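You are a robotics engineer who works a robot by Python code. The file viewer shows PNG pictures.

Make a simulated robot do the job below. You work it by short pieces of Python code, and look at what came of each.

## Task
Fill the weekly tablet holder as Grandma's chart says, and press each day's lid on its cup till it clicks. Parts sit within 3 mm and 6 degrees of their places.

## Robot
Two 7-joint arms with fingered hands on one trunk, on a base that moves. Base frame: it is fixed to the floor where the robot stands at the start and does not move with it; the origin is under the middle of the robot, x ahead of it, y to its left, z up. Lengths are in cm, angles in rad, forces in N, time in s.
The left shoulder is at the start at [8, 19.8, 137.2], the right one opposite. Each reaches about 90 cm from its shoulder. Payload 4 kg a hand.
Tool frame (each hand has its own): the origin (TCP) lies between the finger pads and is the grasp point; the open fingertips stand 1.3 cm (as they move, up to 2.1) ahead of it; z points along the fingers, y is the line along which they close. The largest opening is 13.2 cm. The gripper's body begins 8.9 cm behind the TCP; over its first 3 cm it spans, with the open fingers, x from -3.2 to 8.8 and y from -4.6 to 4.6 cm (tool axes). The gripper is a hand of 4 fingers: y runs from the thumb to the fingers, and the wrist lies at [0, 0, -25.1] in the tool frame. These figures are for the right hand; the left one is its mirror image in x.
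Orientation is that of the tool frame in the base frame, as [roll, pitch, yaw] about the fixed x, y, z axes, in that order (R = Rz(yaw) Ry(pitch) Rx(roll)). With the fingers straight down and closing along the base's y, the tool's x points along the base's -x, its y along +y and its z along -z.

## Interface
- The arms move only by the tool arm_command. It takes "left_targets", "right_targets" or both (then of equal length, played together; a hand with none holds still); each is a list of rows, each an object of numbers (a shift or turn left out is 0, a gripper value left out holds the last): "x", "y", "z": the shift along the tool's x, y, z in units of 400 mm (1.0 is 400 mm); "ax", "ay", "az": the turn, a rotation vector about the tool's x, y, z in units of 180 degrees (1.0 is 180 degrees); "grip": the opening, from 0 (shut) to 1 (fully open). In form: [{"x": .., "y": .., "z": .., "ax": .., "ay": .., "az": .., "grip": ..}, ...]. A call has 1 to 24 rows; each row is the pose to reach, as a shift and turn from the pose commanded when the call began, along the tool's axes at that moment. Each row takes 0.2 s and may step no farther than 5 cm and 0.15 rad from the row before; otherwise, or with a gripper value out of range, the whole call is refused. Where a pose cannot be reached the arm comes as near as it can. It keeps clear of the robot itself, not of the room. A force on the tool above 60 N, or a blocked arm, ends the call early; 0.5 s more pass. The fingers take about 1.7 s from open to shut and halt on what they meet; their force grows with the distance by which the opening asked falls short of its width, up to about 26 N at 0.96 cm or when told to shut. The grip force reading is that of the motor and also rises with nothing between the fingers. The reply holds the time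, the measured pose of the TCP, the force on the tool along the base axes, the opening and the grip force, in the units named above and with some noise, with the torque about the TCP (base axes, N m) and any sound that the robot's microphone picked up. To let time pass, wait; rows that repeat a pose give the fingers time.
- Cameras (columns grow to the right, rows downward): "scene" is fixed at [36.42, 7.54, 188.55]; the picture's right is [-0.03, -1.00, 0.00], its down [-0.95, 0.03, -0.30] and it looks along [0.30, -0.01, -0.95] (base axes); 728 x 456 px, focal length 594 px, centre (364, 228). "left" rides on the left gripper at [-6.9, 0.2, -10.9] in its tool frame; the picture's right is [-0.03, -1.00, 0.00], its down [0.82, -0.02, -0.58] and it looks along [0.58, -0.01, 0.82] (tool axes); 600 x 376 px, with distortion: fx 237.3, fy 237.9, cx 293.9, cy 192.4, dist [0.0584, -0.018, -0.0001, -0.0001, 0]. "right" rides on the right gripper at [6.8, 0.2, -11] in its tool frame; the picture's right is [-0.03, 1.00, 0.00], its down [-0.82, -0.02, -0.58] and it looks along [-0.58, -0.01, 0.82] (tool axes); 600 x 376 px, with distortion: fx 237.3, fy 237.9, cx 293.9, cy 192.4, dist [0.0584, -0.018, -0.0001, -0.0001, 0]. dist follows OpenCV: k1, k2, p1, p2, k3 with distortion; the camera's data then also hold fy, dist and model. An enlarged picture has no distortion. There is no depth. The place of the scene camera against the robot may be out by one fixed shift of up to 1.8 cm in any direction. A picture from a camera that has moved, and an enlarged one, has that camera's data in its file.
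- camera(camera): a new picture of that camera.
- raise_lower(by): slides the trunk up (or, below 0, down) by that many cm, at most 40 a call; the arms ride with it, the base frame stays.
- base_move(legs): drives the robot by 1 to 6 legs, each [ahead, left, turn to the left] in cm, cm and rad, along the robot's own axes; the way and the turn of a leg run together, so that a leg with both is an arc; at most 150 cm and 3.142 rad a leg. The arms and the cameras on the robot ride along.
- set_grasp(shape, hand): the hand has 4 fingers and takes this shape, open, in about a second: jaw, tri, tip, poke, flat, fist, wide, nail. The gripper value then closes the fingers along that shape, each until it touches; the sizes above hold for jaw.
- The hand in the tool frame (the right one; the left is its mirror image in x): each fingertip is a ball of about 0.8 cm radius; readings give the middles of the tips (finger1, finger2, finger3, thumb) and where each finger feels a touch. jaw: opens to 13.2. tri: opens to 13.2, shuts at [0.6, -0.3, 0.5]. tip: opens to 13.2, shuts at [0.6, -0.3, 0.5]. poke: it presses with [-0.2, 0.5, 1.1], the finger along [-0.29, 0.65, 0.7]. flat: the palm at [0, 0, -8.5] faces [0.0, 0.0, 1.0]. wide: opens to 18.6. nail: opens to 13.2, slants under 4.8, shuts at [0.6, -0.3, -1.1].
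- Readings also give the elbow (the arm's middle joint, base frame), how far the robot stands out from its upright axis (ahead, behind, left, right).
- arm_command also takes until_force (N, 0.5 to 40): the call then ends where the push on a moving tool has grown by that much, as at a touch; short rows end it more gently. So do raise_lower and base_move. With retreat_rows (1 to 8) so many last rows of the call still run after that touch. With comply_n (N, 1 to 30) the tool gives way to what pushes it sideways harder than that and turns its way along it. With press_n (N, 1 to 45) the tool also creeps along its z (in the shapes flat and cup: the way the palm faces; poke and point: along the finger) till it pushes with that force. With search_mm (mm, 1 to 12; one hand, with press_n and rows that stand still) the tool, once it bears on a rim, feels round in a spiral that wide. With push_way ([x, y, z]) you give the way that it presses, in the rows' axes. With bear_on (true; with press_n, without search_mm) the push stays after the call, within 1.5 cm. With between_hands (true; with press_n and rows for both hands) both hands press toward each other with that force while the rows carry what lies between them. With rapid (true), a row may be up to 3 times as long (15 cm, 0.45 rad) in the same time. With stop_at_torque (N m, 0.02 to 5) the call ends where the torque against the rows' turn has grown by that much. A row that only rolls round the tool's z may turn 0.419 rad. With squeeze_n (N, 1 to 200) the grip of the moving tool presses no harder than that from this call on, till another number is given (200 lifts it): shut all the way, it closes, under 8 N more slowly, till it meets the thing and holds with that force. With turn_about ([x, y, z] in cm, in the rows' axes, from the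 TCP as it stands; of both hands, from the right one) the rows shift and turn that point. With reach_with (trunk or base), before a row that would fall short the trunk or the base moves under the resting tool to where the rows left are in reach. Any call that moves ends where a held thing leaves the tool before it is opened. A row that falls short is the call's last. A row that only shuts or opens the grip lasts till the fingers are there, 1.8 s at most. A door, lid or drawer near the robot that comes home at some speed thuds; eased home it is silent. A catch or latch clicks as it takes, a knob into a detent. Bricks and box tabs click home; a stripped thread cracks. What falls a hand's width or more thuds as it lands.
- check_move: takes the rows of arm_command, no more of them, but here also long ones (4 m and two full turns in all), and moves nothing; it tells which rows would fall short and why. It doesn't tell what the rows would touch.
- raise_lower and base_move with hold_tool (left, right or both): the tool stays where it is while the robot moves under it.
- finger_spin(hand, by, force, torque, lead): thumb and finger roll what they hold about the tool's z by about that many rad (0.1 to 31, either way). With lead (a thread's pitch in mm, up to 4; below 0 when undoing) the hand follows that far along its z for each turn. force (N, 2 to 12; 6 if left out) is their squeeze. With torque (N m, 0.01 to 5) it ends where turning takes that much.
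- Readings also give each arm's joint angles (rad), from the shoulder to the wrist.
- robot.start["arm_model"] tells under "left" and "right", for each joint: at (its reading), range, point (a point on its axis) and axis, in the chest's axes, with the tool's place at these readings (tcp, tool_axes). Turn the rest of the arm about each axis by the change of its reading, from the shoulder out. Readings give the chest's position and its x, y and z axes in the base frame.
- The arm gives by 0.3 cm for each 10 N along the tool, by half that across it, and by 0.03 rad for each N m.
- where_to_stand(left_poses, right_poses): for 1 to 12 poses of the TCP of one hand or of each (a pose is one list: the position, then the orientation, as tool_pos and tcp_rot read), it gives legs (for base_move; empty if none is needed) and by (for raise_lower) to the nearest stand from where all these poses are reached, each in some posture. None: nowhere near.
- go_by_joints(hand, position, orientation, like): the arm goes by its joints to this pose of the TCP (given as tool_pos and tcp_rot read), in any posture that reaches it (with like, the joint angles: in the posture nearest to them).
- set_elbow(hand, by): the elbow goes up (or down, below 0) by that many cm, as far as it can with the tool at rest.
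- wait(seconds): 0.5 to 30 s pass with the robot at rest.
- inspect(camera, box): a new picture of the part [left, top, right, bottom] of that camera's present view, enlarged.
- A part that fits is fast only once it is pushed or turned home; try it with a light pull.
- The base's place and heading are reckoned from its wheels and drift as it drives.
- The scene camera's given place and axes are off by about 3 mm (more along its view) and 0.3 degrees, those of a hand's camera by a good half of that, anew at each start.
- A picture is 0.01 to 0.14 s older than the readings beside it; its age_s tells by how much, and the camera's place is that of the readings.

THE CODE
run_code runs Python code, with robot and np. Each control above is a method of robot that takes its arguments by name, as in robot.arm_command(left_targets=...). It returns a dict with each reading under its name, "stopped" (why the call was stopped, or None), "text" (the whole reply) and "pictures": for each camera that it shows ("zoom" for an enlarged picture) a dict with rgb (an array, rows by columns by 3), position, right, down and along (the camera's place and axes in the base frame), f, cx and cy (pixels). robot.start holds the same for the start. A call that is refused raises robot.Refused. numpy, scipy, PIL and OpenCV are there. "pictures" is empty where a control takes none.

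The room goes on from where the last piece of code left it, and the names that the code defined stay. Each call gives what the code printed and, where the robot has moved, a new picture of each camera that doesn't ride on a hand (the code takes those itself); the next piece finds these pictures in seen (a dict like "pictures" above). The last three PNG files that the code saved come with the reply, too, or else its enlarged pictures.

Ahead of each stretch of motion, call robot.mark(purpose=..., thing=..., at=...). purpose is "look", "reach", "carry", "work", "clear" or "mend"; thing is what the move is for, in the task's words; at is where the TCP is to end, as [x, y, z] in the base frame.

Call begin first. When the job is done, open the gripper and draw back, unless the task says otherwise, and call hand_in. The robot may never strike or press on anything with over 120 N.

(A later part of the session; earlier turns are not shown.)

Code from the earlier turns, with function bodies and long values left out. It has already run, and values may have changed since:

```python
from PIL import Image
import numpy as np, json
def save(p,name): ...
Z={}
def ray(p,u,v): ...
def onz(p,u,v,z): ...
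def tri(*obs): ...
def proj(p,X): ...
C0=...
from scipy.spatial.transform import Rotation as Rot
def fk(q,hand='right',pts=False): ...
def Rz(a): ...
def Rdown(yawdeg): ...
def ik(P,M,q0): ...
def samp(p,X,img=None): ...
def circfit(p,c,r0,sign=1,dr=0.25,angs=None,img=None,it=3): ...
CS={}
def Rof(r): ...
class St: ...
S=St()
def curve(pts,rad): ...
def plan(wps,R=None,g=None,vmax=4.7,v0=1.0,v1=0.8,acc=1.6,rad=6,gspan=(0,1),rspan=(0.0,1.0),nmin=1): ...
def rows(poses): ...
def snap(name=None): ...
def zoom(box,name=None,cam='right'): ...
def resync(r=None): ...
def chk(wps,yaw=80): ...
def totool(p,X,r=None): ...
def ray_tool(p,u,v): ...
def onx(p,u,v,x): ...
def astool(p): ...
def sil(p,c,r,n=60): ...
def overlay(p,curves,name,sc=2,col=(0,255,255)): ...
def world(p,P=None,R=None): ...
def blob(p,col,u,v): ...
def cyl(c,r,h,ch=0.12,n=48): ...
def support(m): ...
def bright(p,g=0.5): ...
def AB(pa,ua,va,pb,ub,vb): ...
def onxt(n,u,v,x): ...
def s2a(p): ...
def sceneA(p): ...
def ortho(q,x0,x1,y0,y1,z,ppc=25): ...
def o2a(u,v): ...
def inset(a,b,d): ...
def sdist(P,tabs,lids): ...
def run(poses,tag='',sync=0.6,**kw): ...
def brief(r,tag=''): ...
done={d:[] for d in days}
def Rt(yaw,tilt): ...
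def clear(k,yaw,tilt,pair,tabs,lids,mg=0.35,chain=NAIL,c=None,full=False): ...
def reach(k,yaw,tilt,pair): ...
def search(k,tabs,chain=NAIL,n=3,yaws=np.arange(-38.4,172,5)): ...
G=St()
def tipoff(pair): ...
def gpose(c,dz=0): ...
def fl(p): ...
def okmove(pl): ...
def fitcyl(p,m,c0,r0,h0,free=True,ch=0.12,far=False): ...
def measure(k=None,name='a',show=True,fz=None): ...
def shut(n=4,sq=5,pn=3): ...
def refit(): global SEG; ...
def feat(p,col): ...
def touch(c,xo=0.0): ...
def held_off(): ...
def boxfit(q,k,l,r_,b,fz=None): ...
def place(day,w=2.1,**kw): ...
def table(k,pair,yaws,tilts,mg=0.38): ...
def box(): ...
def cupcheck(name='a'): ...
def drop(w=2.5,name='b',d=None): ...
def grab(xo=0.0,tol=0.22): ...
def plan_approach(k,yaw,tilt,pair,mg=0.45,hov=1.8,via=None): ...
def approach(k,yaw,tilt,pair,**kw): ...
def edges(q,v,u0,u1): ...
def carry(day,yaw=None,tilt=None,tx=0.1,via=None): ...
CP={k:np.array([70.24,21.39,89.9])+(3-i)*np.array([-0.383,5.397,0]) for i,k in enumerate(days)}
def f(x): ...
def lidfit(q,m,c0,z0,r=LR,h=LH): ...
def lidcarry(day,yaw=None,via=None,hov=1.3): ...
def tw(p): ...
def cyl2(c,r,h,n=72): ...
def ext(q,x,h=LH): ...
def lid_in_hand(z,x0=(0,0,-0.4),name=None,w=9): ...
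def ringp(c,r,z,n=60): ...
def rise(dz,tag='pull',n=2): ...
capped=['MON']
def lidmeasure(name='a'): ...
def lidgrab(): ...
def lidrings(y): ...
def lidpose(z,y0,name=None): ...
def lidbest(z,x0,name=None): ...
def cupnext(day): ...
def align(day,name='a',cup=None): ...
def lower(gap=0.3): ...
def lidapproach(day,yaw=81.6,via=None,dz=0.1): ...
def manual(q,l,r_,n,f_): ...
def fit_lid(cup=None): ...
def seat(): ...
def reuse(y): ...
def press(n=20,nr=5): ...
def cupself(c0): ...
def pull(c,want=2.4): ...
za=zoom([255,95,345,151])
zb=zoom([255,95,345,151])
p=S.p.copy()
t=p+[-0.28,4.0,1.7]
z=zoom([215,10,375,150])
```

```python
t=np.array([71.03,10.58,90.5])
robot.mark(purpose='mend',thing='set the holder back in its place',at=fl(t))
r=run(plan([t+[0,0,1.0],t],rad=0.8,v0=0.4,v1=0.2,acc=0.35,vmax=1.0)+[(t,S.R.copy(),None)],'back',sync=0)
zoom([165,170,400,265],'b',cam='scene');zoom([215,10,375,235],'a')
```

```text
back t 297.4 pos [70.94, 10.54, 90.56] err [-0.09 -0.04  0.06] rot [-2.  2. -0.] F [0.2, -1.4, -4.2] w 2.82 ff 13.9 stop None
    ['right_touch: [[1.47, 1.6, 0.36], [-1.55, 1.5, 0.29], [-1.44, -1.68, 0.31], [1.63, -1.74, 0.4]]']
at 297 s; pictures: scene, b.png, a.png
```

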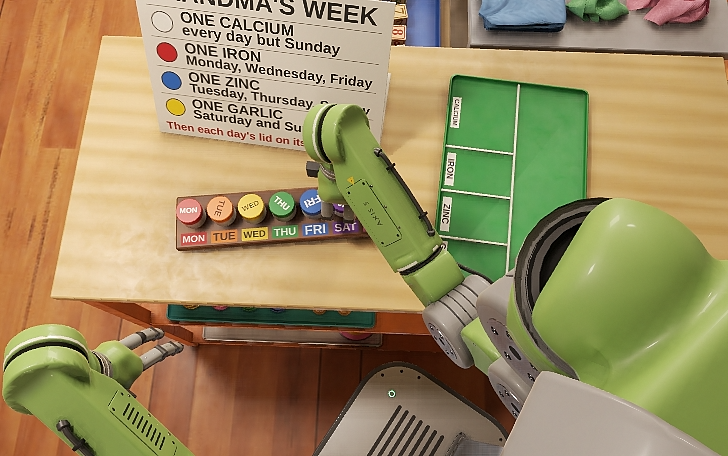

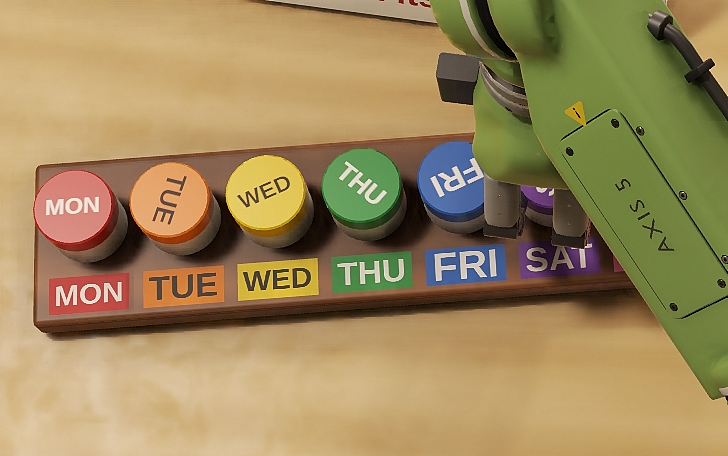

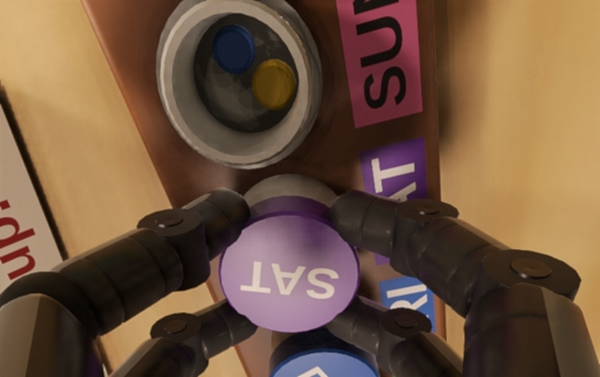

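```python
r=rise(-0.4,'ease',n=3)
S.p=np.array(r['right_tool_pos'],float);print(cupnext('SAT'));print(r['right_torque'])
```

```text
ease t 298.5 pos [71.0, 10.69, 90.22] err [-0.03  0.11  0.12] rot [-2.  2. -0.] F [-0.6, -2.5, -0.1] w 2.82 ff 14.0 stop None
    ['right_mean force: [-0.59, -3.08, 0.72]', 'right_touch: [[1.59, 1.6, 0.34], [-1.57, 1.47, 0.37], [-1.45, -1.59, 0.32], [1.61, -1.74, 0.48]]']
   next cup [71.47  5.2  89.9 ] 1.585 0.007
[71.09 10.6  89.9 ]
[0.06, -0.03, -0.02]
at 299 s; pictures: scene, 594_zoom.png
```

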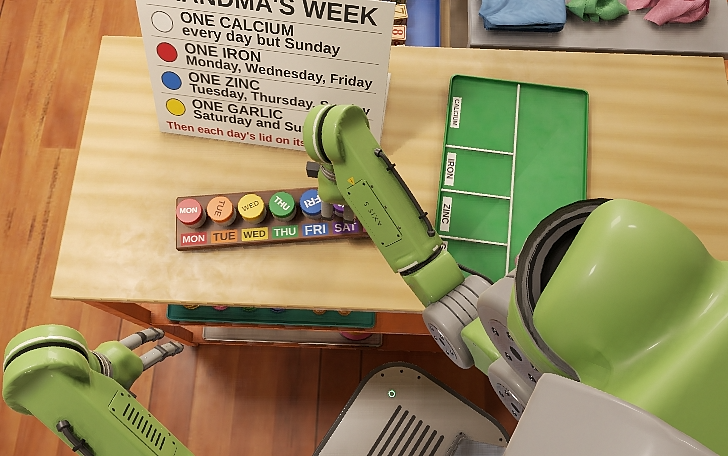

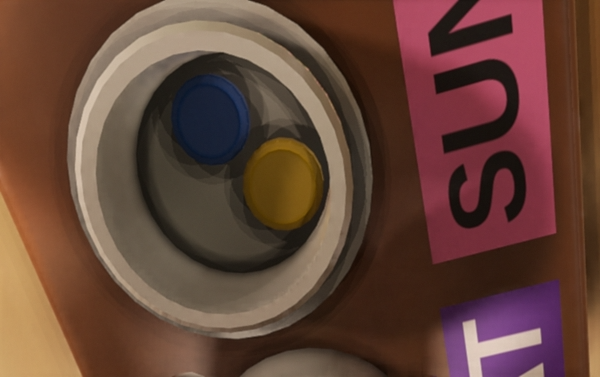

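```python
capped.append('SAT')
lidapproach('SUN',via=[[70.5,-3,92.8]],dz=0.0)
if not S.bad: lidmeasure();zoom([165,170,400,265],'b',cam='scene')
```

```text
open t 301.2 pos [70.98, 10.61, 90.34] err [-0.02 -0.08  0.12] rot [-6.  3.  1.] F [0.0, 0.4, 0.8] w 4.35 ff 0.1 stop None
    ['right_mean force: [-0.07, -0.9, -0.7]']
hover t 304.0 pos [60.38, -22.04, 88.42] err [ 0.07  0.13 -0.43] rot [0. 1. 1.] F [0.2, 0.5, -0.2] w 4.28 ff 0.1 stop None
SUN lid in tool [-0.1   0.01 -1.67] h 1.28 [ 0. -0. -0.  0. -0.] world [ 60.36 -22.14  86.75] map [ 60.31 -22.17]
at 304 s; pictures: scene, a.png, b.png
```

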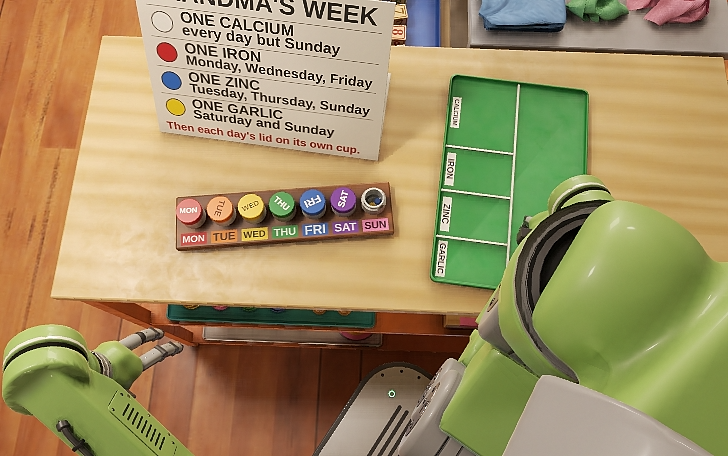

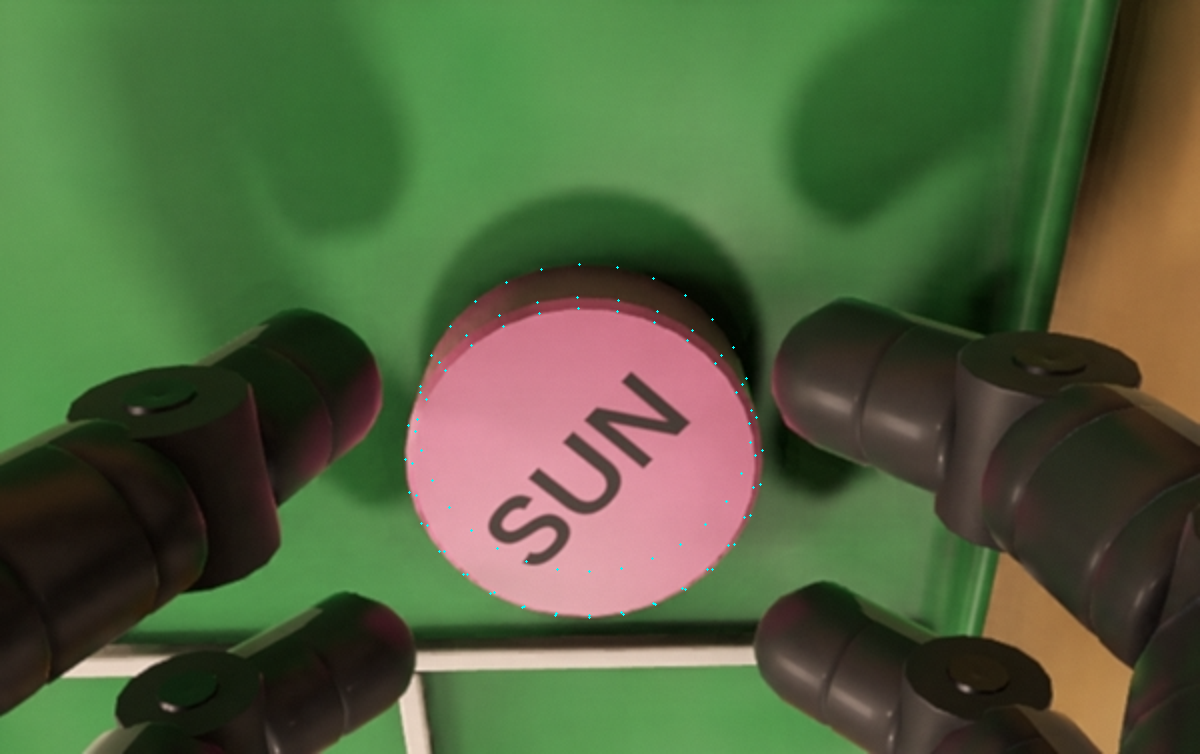

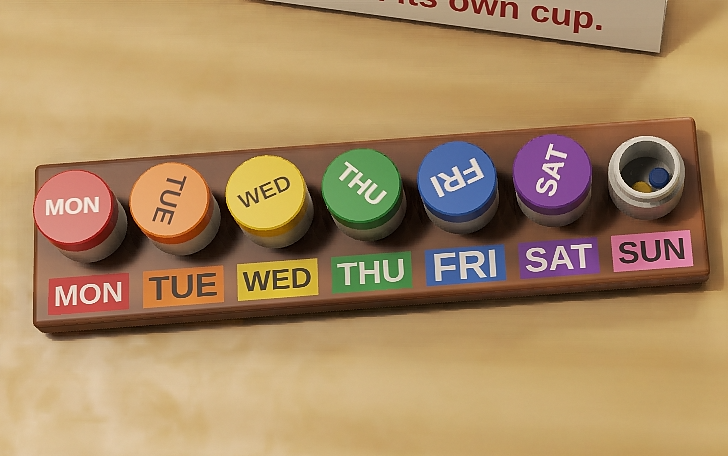

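```python
G.x[2]+=0.13;CP['SUN']=np.array([71.45,5.2,89.9])
lidgrab()
if G.ok:
    lidcarry('SUN',hov=1.0,via=[np.r_[S.p[:2]+[0.5,0],90.3],np.array([69.5,-6,93.8])])
    if not S.bad:
        o=cupself(CP['SUN']);align('SUN',cup=np.r_[o[0][0],89.9])
```

```text
down t 305.4 pos [60.34, -22.22, 87.01] err [-0.02 -0.08  0.1 ] rot [-2.  1.  1.] F [-0.4, 0.3, -0.7] w 4.28 ff 0.1 stop None
shut t 306.1 pos [60.36, -22.23, 87.06] err [ 0.02 -0.01  0.05] rot [-2.  1.  1.] F [0.9, -0.2, 0.5] w 2.95 ff 0.1 stop None
    ['right_touch: [-, [-1.43, 1.63, 0.49], -, [1.46, -1.56, 0.44]]']
    [[1.83, 2.32, 0.47], [-1.75, 2.35, 0.48], [-1.78, -2.41, 0.52], [1.83, -2.16, 0.53]]
    lid in hand (array([-0.03,  0.03, -0.2 ]), np.float64(1.2785995258779004))
carry t 309.2 pos [71.43, 5.06, 92.53] err [-0.02 -0.14  0.1 ] rot [ 6. -1. -1.] F [0.7, -0.4, -0.5] w 2.34 ff 14.4 stop None
    ['right_touch: [[1.64, 1.55, 0.43], [-1.58, 1.47, 0.51], [-1.61, -1.69, 0.58], [1.76, -1.49, 0.44]]']
    13 rows [[1.8, 1.85, 0.4], [-1.77, 1.98, 0.43], [-1.83, -2.13, 0.45], [1.9, -1.44, 0.44]]
   own cup: foot (array([71.47,  5.07]), 0.015) shoulder (array([71.54,  5.42]), 0.027)
   pose [ 0.04 -0.12 -0.2 ] tilt deg [1.88 0.58] res 0.44
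   cup-lid [-0.05 -0.  ] gap 1.15 lid tilt in the world 1.9
at 309 s; pictures: scene, b.png, a.png
```

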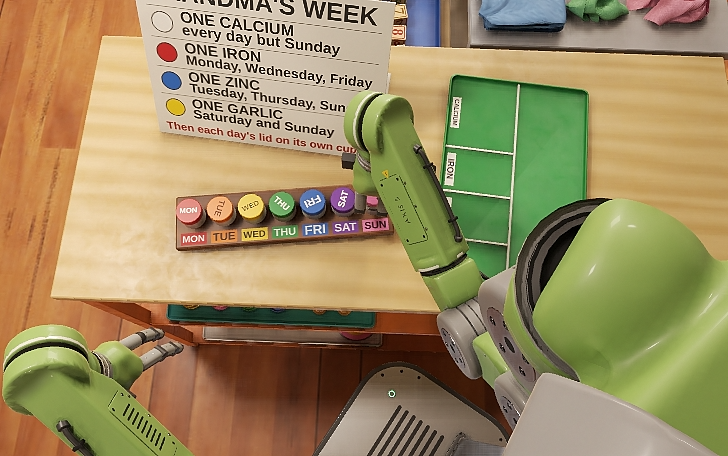

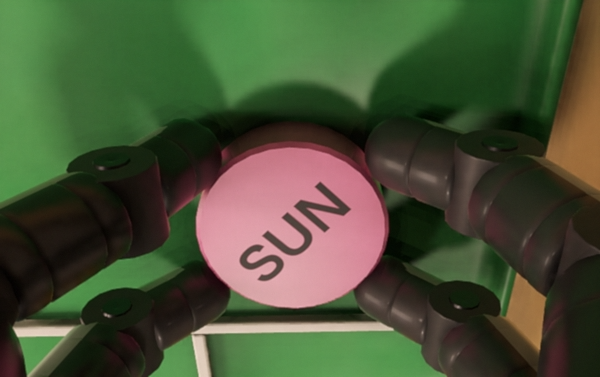

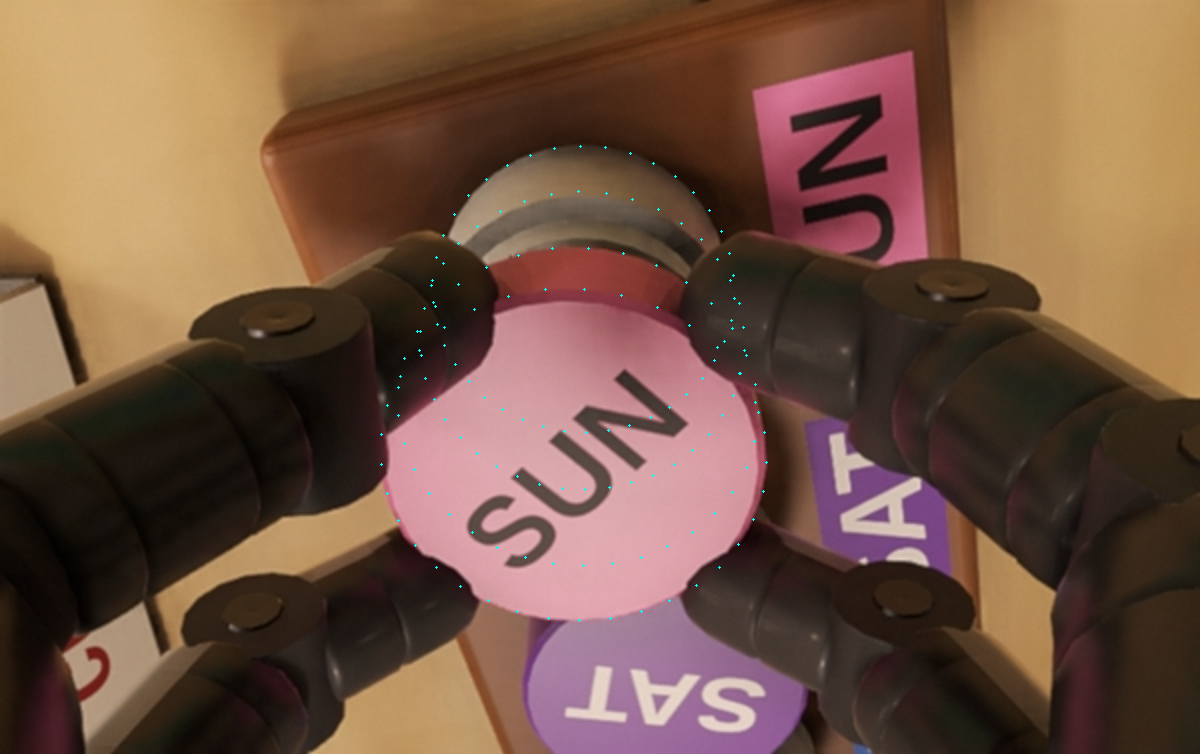

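```python
def lower(gap=0.3,**kw):
    M=Rz(np.radians(G.yaw))
    if np.degrees(np.linalg.norm(G.y[3:]))>1.5: M=M@G.Rl.T
    G.R=M@Rdown(0);t=G.cup+[0,0,gap]-M@G.b;p=S.p.copy();R0=S.R.copy();rv=Rot.from_matrix(R0.T@G.R).as_rotvec()
    return run([(np.r_[p[:2]+(t-p)[:2]*f,p[2]+(t[2]-p[2])*fz],R0@Rot.from_rotvec(rv*f).as_matrix(),None) for f,fz in((0.5,0.3),(0.85,0.6),(1,0.85),(1,1))],'lower',sync=1.0,**kw)
r=lower(0.5,squeeze_n=7);print(r['right_fingertips'])
o=cupself(G.cup);align('SUN',cup=np.r_[o[0][0],89.9])
```

```text
lower t 310.5 pos [71.26, 5.07, 91.84] err [-0.07  0.02 -0.04] rot [-1. -1. -2.] F [0.7, 0.2, 0.1] w 2.55 ff 7.4 stop None
    ['right_touch: [[1.5, 1.54, 0.48], [-1.57, 1.44, 0.54], [-1.54, -1.78, 0.38], [1.73, -1.56, 0.39]]']
[[1.82, 1.99, 0.49], [-1.75, 1.98, 0.53], [-1.83, -2.23, 0.41], [1.89, -1.7, 0.47]]
   own cup: foot (array([71.41,  5.07]), 0.015) shoulder (array([71.59,  5.12]), 0.03)
   pose [ 0.01 -0.15 -0.14] tilt deg [0.55 0.41] res 0.32
   cup-lid [-0.03  0.01] gap 0.53 lid tilt in the world 1.4
at 310 s; pictures: scene, a.png
```

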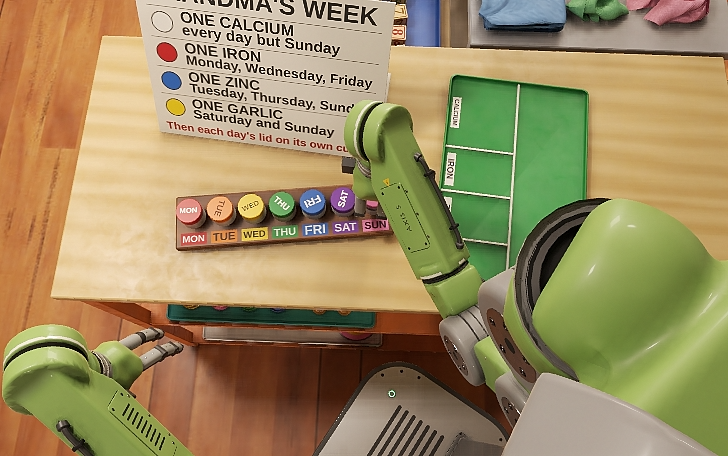

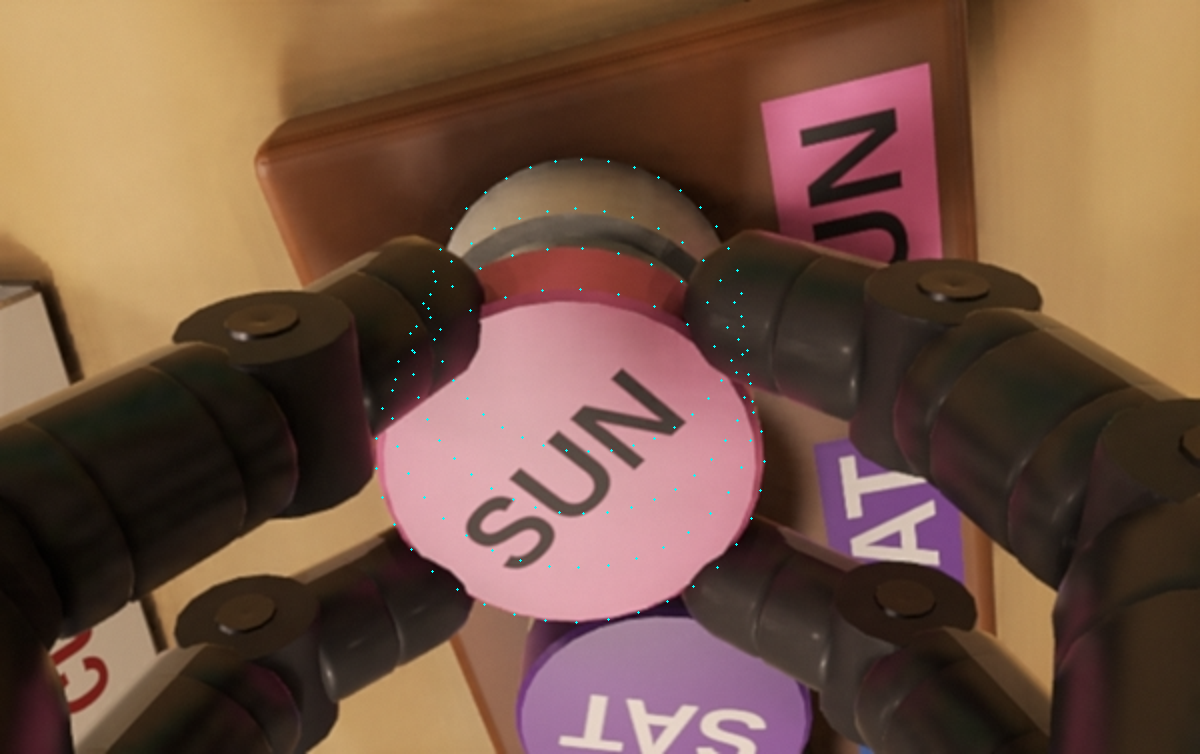

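```python
robot.mark(purpose='work',thing='press the SUN lid on its cup',at=fl(S.p-[0,0,1.3]))
p=S.p+np.r_[G.d*0.8,0];pw=[float(v) for v in S.R.T@[0,0,-1]];z0=S.p[2]
r=run([(p,S.R.copy(),None)]*6,'seat',press_n=5,push_way=pw);G.sunk=z0-S.p[2]-G.gap;print('over the neck',G.sunk,r['right_fingertips'])
zoom([215,75,375,235],'a')
```

```text
seat t 312.2 pos [71.27, 5.2, 90.79] err [ 0.04  0.12 -1.05] rot [-1. -0. -1.] F [0.3, -0.6, 1.3] w 2.44 ff 6.9 stop None
    ['right_mean force: [0.02, 0.24, -0.25]', 'right_touch: [[1.53, 1.53, 0.51], [-1.51, 1.51, 0.49], [-1.47, -1.81, 0.43], [1.63, -1.57, 0.55]]']
over the neck 0.523292187837157 [[1.82, 1.99, 0.49], [-1.75, 1.98, 0.53], [-1.83, -2.23, 0.41], [1.88, -1.71, 0.57]]
at 312 s; pictures: scene, a.png
```

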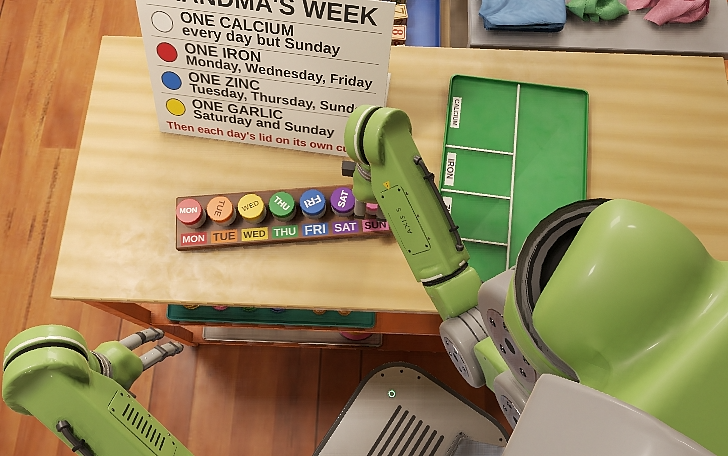

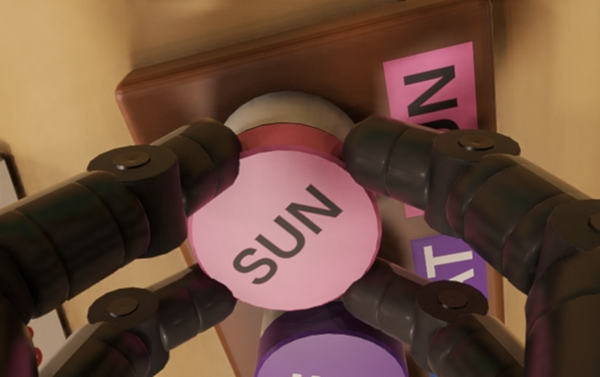

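```python
p=S.p.copy();G.R=Rdown(81.6)
r=run([(p,S.R.copy(),3.8/13.2)],'loosen',sync=0)
z=zoom([215,75,375,235]);x=lid_in_hand(z,(0,-0.1,-0.35))[0];print('lid in hand',x);M=S.R@Rdown(0).T;lw=S.p+M@x
t=np.r_[lw[:2],lw[2]+0.12];print(t-S.p)
if np.abs(t-S.p).max()<0.5:
    r=run([(t,G.R,None),(t,G.R,0.0),(t,G.R,0.0)],'regrip',squeeze_n=14,sync=1.0);print(r['right_fingertips'])
z=zoom([215,75,375,235],'a');print(lid_in_hand(z,(0,0,-0.15))[:2])
```

```text
loosen t 313.5 pos [71.32, 5.12, 90.72] err [ 0.05 -0.08 -0.07] rot [-1. -0. -1.] F [-0.6, 0.1, 0.3] w 4.04 ff 0.1 stop None
    ['right_mean force: [-0.09, 0.09, 0.5]']
lid in hand [-0.01 -0.19 -0.14]
[ 0.19 -0.04 -0.01]
regrip t 315.0 pos [71.48, 5.24, 90.8] err [0.02 0.08 0.02] rot [ 1. -2. -3.] F [-0.4, -1.5, -0.3] w 2.93 ff 14.4 stop None
    ['right_mean force: [-0.21, 0.14, 0.16]', 'right_touch: [[1.52, 1.63, 0.4], [-1.5, 1.65, 0.35], [-1.59, -1.57, 0.42], [1.62, -1.76, 0.39]]']
[[1.85, 1.95, 0.41], [-1.8, 1.98, 0.47], [-1.77, -2.0, 0.5], [1.88, -2.07, 0.41]]
(array([-0.08, -0.05,  0.01]), np.float64(1.3480712636347452))
at 315 s; pictures: scene, a.png
```

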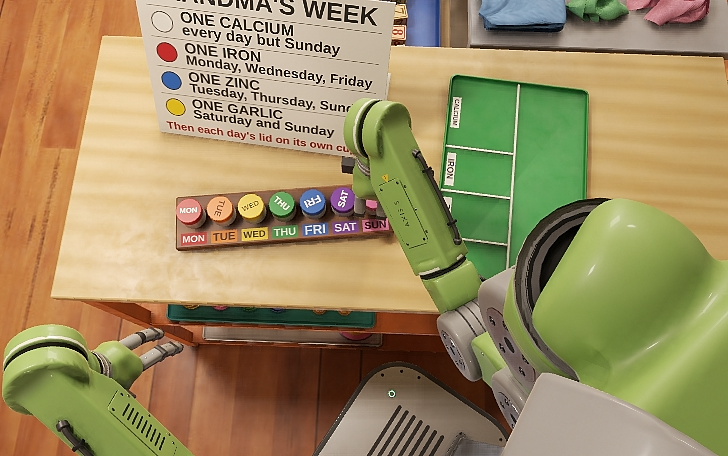

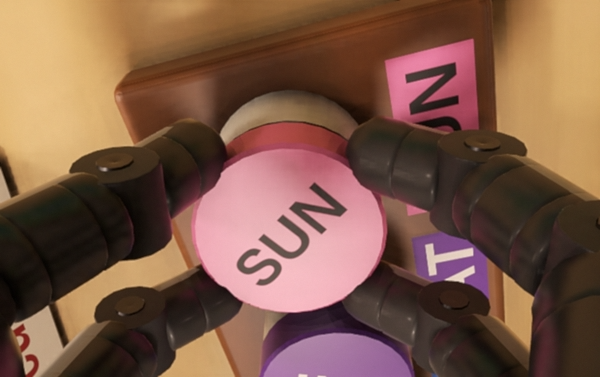

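```python
G.snap=False;press(n=20,nr=6);print(S.last['right_fingertips'],S.last['right_torque']);zp=zoom([215,75,375,235],'a');Zpress=S.last['right_tool_pos'][2]
```

```text
press t 316.5 pos [71.62, 5.14, 90.24] err [ 0.14 -0.1  -0.56] rot [ 4. -8. -5.] F [-1.6, -3.8, 18.6] w 2.98 ff 13.9 stop None
    ['right_mean force: [-1.97, -2.14, 16.46]', 'right_touch: [[1.67, 1.58, 0.28], [-1.46, 1.73, 0.39], [-1.62, -1.49, 0.32], [1.55, -1.56, 0.47]]', 'heard: snap']
   snap True
[[1.85, 1.95, 0.41], [-1.8, 1.98, 0.47], [-1.87, -1.99, 0.41], [1.87, -2.04, 0.39]] [-0.06, 0.02, -0.02]
at 317 s; pictures: scene, a.png
```

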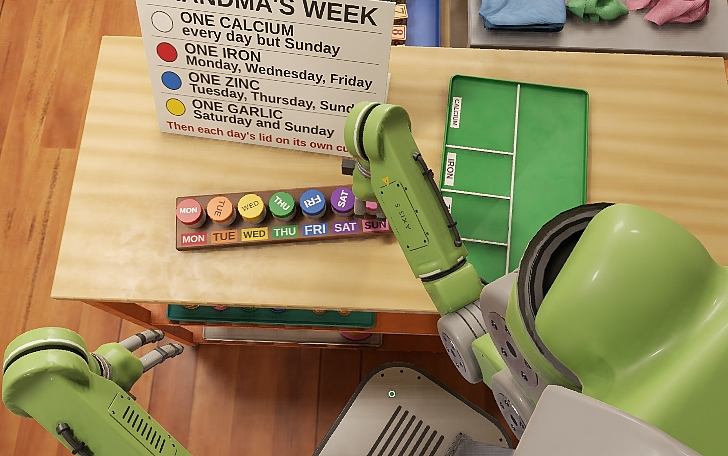

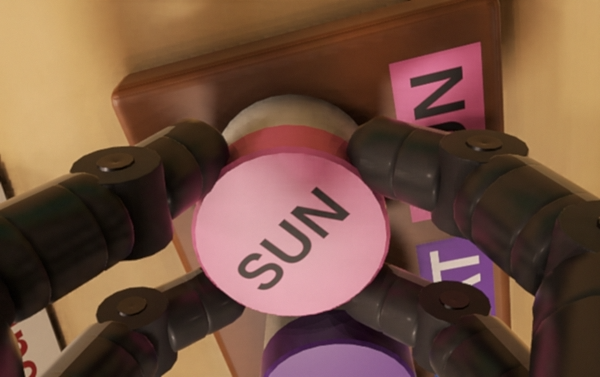

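```python
robot.mark(purpose='work',thing='try the SUN lid with a light pull',at=fl(S.p+[0,0,0.25]))
r=rise(1.08,n=3);zq=zoom([215,75,375,235])
Image.fromarray(np.hstack([np.asarray(zp['rgb']),np.asarray(zq['rgb'])]).astype(np.uint8)).save('a.png')
```

```text
pull t 317.6 pos [71.45, 5.2, 90.55] err [-0.17  0.06 -0.77] rot [-0. -2. -2.] F [-1.0, 1.3, 0.2] w 2.94 ff 13.7 stop None
    ['right_mean force: [-0.76, 0.28, 0.56]', 'right_touch: [[1.66, 1.66, 0.37], [-1.53, 1.69, 0.32], [-1.63, -1.48, 0.46], [1.56, -1.67, 0.37]]']
at 318 s; pictures: scene, a.png
```

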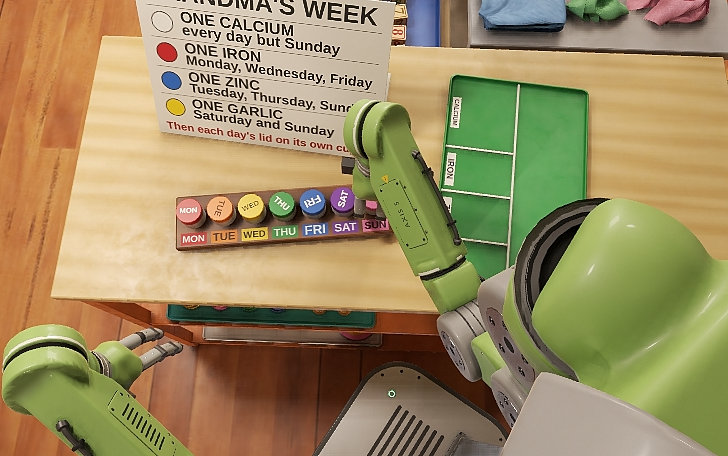

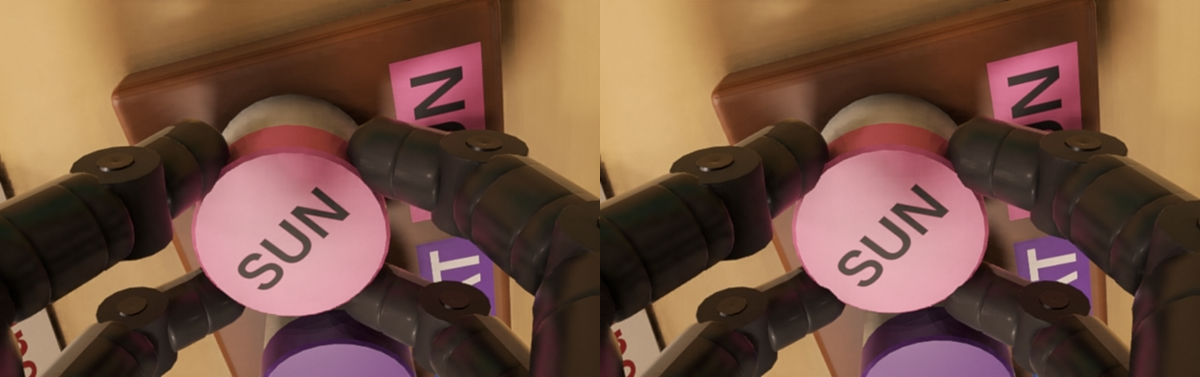

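```python
p=S.p.copy()
r=run([(p+[0,0,0.11*(i+1)],S.R.copy(),None) for i in range(7)],'pull',until_force=1.5,sync=0);zq=zoom([215,75,375,235])
Image.fromarray(np.hstack([np.asarray(zp['rgb']),np.asarray(zq['rgb'])]).astype(np.uint8)).save('a.png')
```

```text
pull t 319.6 pos [71.52, 5.06, 90.98] err [-0.1  -0.08 -1.11] rot [-0. -2. -3.] F [0.0, 1.3, -3.0] w 2.94 ff 13.9 stop stopped in row 7 (right hand): the force on the tool changed by as much as was asked; the commanded pose now lies on the row's line, as far along as the tool got
    ['right_touch: [[1.55, 1.6, 0.42], [-1.51, 1.73, 0.38], [-1.59, -1.59, 0.35], [1.61, -1.72, 0.4]]', "stopped in row 7 (right hand): the force on the tool changed by as much as was asked; the commanded pose now lies on the row's line, as far along as the tool got"]
at 320 s; pictures: scene, a.png
```

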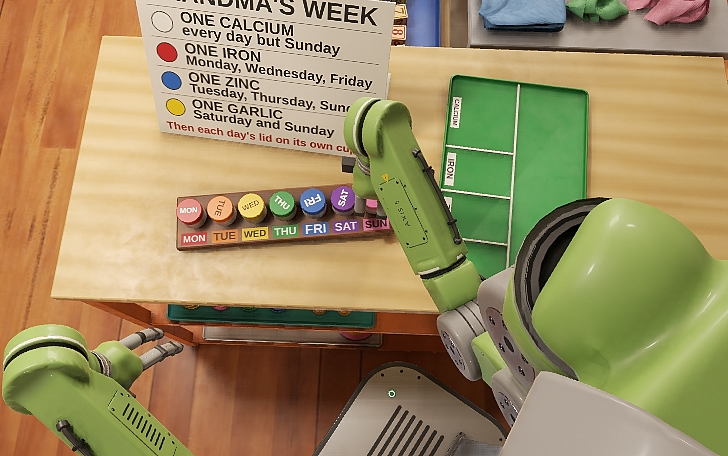

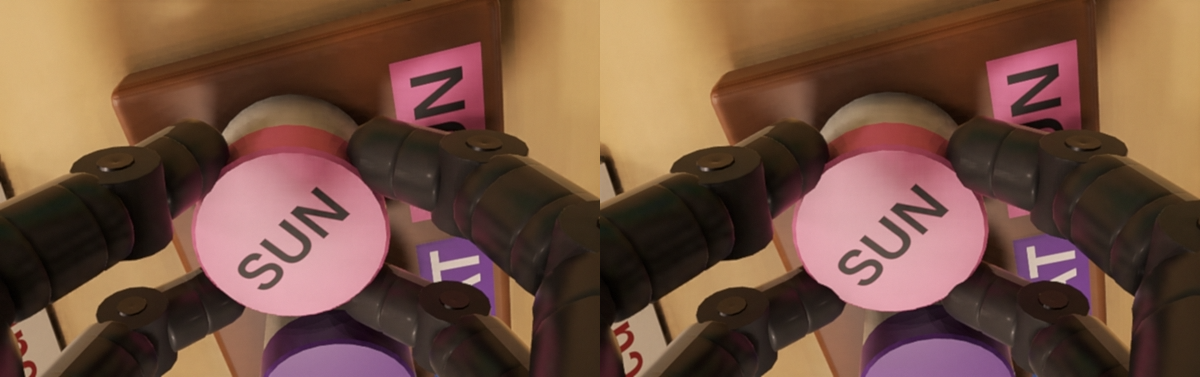

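```python
capped.append('SUN')
r=rise(-0.75,'ease',n=3);zq=zoom([215,75,375,235])
Image.fromarray(np.hstack([np.asarray(zp['rgb']),np.asarray(zq['rgb'])]).astype(np.uint8)).save('a.png')
```

```text
ease t 320.7 pos [71.58, 5.01, 90.42] err [ 0.06 -0.05  0.19] rot [-0. -2. -3.] F [-0.8, -2.0, 1.5] w 2.94 ff 13.8 stop None
    ['right_mean force: [0.02, -1.62, 0.58]', 'right_touch: [[1.7, 1.64, 0.51], [-1.41, 1.65, 0.28], [-1.66, -1.42, 0.43], [1.59, -1.69, 0.38]]']
at 321 s; pictures: scene, a.png
```

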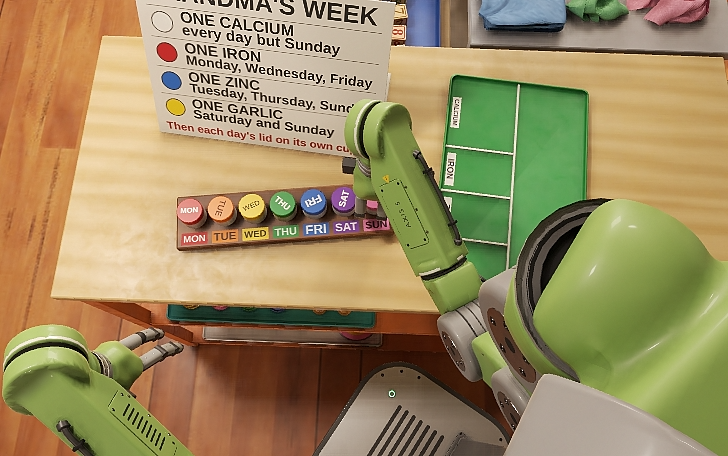

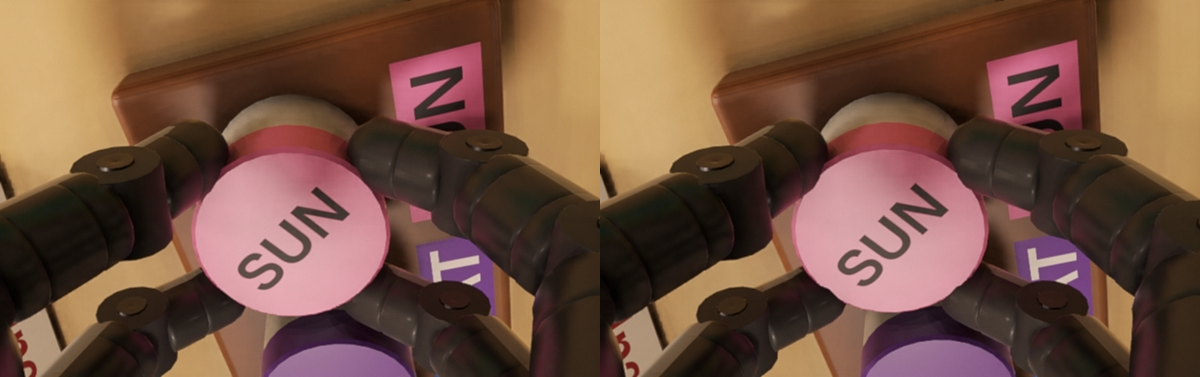

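```python
S.p=np.array(S.last['right_tool_pos'],float);p=S.p.copy();t=np.array([74,-19,97.0])
robot.mark(purpose='clear',thing='SUN lid and tablet holder',at=fl(t))
run([(p,S.R.copy(),4.3/13.2)],'open',sync=1.0);p=S.p.copy()
pl=plan([np.r_[p[:2],94.2],t],R=Rdown(81.6),g=1.0,rad=1.5,v0=0.8,gspan=(0.35,1.0))
if okmove(pl): run(pl,'clear',sync=1.0)
Z['z1']=zoom([170,175,291,251],'a',cam='scene');Z['z2']=zoom([278,168,399,244],'b',cam='scene')
Z['z3']=zoom([250,190,400,330]);Image.fromarray(bright(Z['z3'],0.8)).resize((1200,754),Image.BICUBIC).save('c.png')
```

```text
open t 323.4 pos [71.49, 5.16, 90.6] err [-0.09  0.15  0.18] rot [-0. -1. -3.] F [-0.3, -0.7, -0.3] w 4.25 ff 0.0 stop None
    ['right_mean force: [-0.05, -0.86, -0.34]']
clear t 325.7 pos [74.12, -19.03, 96.6] err [ 0.12 -0.03 -0.4 ] rot [ 2. -1. -3.] F [-0.8, 0.4, 0.4] w 10.05 ff 0.1 stop None
at 326 s; pictures: scene, a.png, b.png, c.png
```

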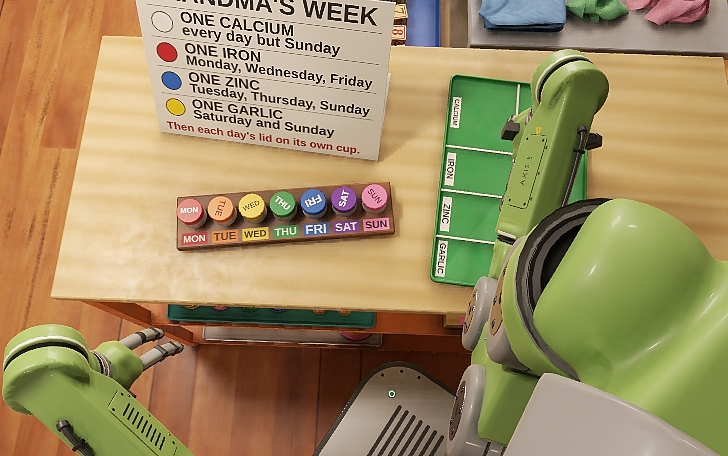

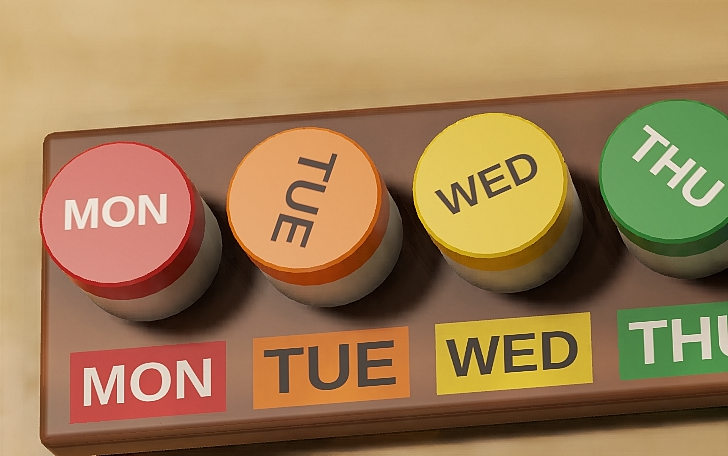

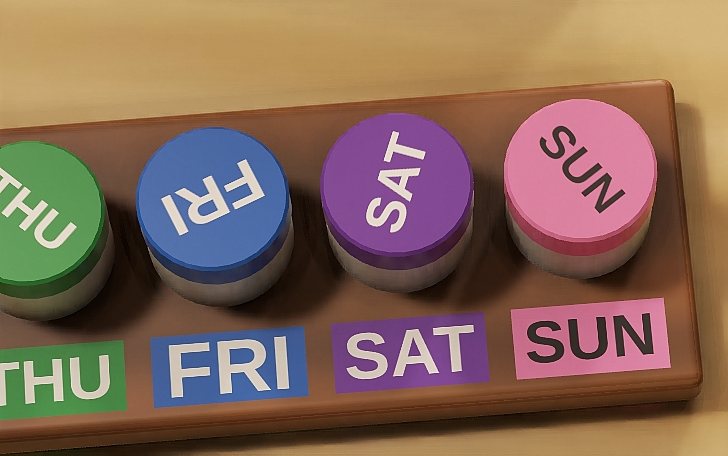

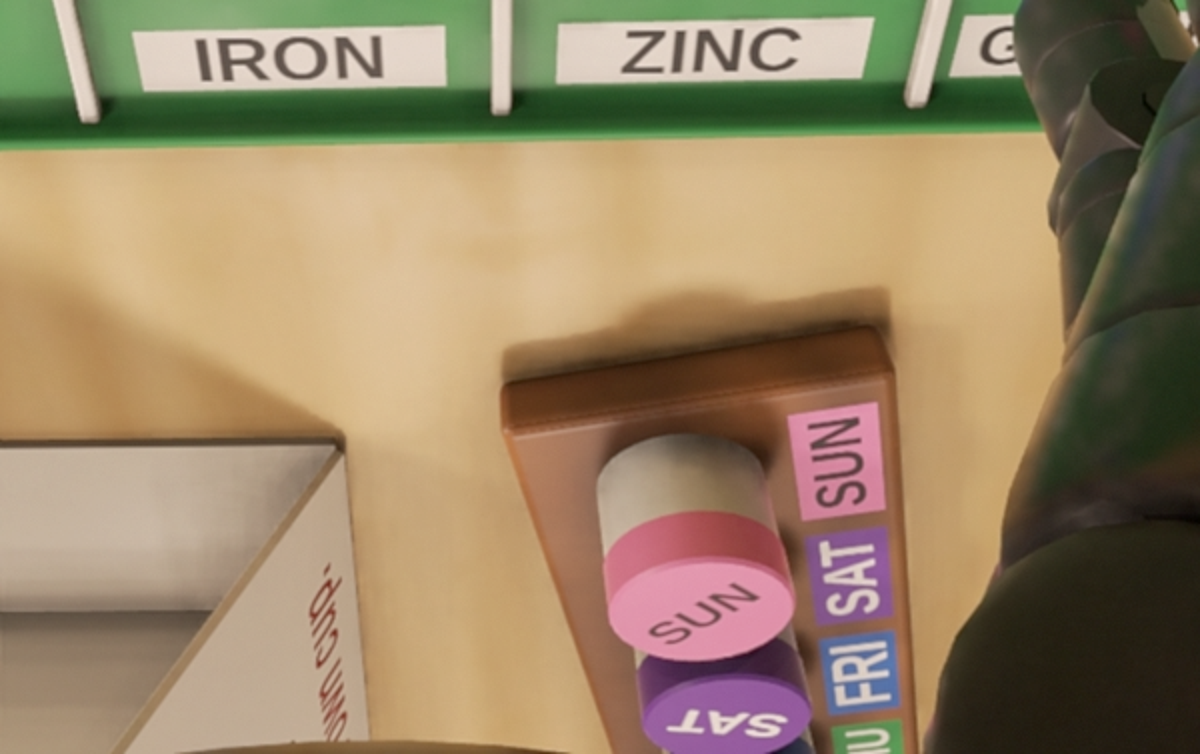

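```python
LF={'MON':('z1',117,212),'TUE':('z1',304,198),'WED':('z1',489,183),'THU':('z1',674,170),'FRI':('z2',213,197),'SAT':('z2',397,182),'SUN':('z2',581,168)}
P=[]
for k,(n,u,v) in LF.items():
    q=Z[n];c,rr,e=circfit(q,onz(q,u,v,89.4),2.2,sign=0,dr=0.1,angs=np.radians(np.r_[np.linspace(-40,40,25),np.linspace(150,210,20)]),img=np.log(np.asarray(q['rgb'],float)+12));P.append(c[:2]);print(k,c[:2],round(rr,2),round(e,3),'from start',c[:2]-onz(Z[C0[k][0]],*proj(Z[C0[k][0]],CS[k])[0],89.0)[:2])
P=np.array(P);A=np.c_[np.arange(7),np.ones(7)];print((P-A@np.linalg.lstsq(A,P,rcond=None)[0]).T)
print(done,capped)
```

```text
MON [71.74 37.49] 2.18 0.004 from start [ 0.33 -0.15]
TUE [72.06 32.05] 2.19 0.014 from start [ 0.33 -0.12]
WED [72.38 26.54] 2.21 0.006 from start [ 0.32 -0.17]
THU [72.65 21.08] 2.17 0.008 from start [ 0.27 -0.17]
FRI [72.98 15.64] 2.2 0.01 from start [ 0.28 -0.16]
SAT [73.3  10.15] 2.2 0.004 from start [ 0.27 -0.18]
SUN [73.6  4.7] 2.2 0.004 from start [ 0.25 -0.19]
[[-0.01  0.    0.02 -0.02  0.    0.   -0.  ]
 [-0.    0.02 -0.02 -0.01  0.01 -0.    0.01]]
{'MON': ['w4', 'r3'], 'TUE': ['w6', 'b1'], 'WED': ['w1', 'r2'], 'THU': ['w3', 'b2'], 'FRI': ['w2', 'r1'], 'SAT': ['w5', 'y2'], 'SUN': ['b3', 'y1']} ['MON', 'TUE', 'WED', 'THU', 'FRI', 'SAT', 'SUN']
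at 326 s; pictures: none, as the robot has not moved
```

Request:
hand_in()

```text
Handed in.
```

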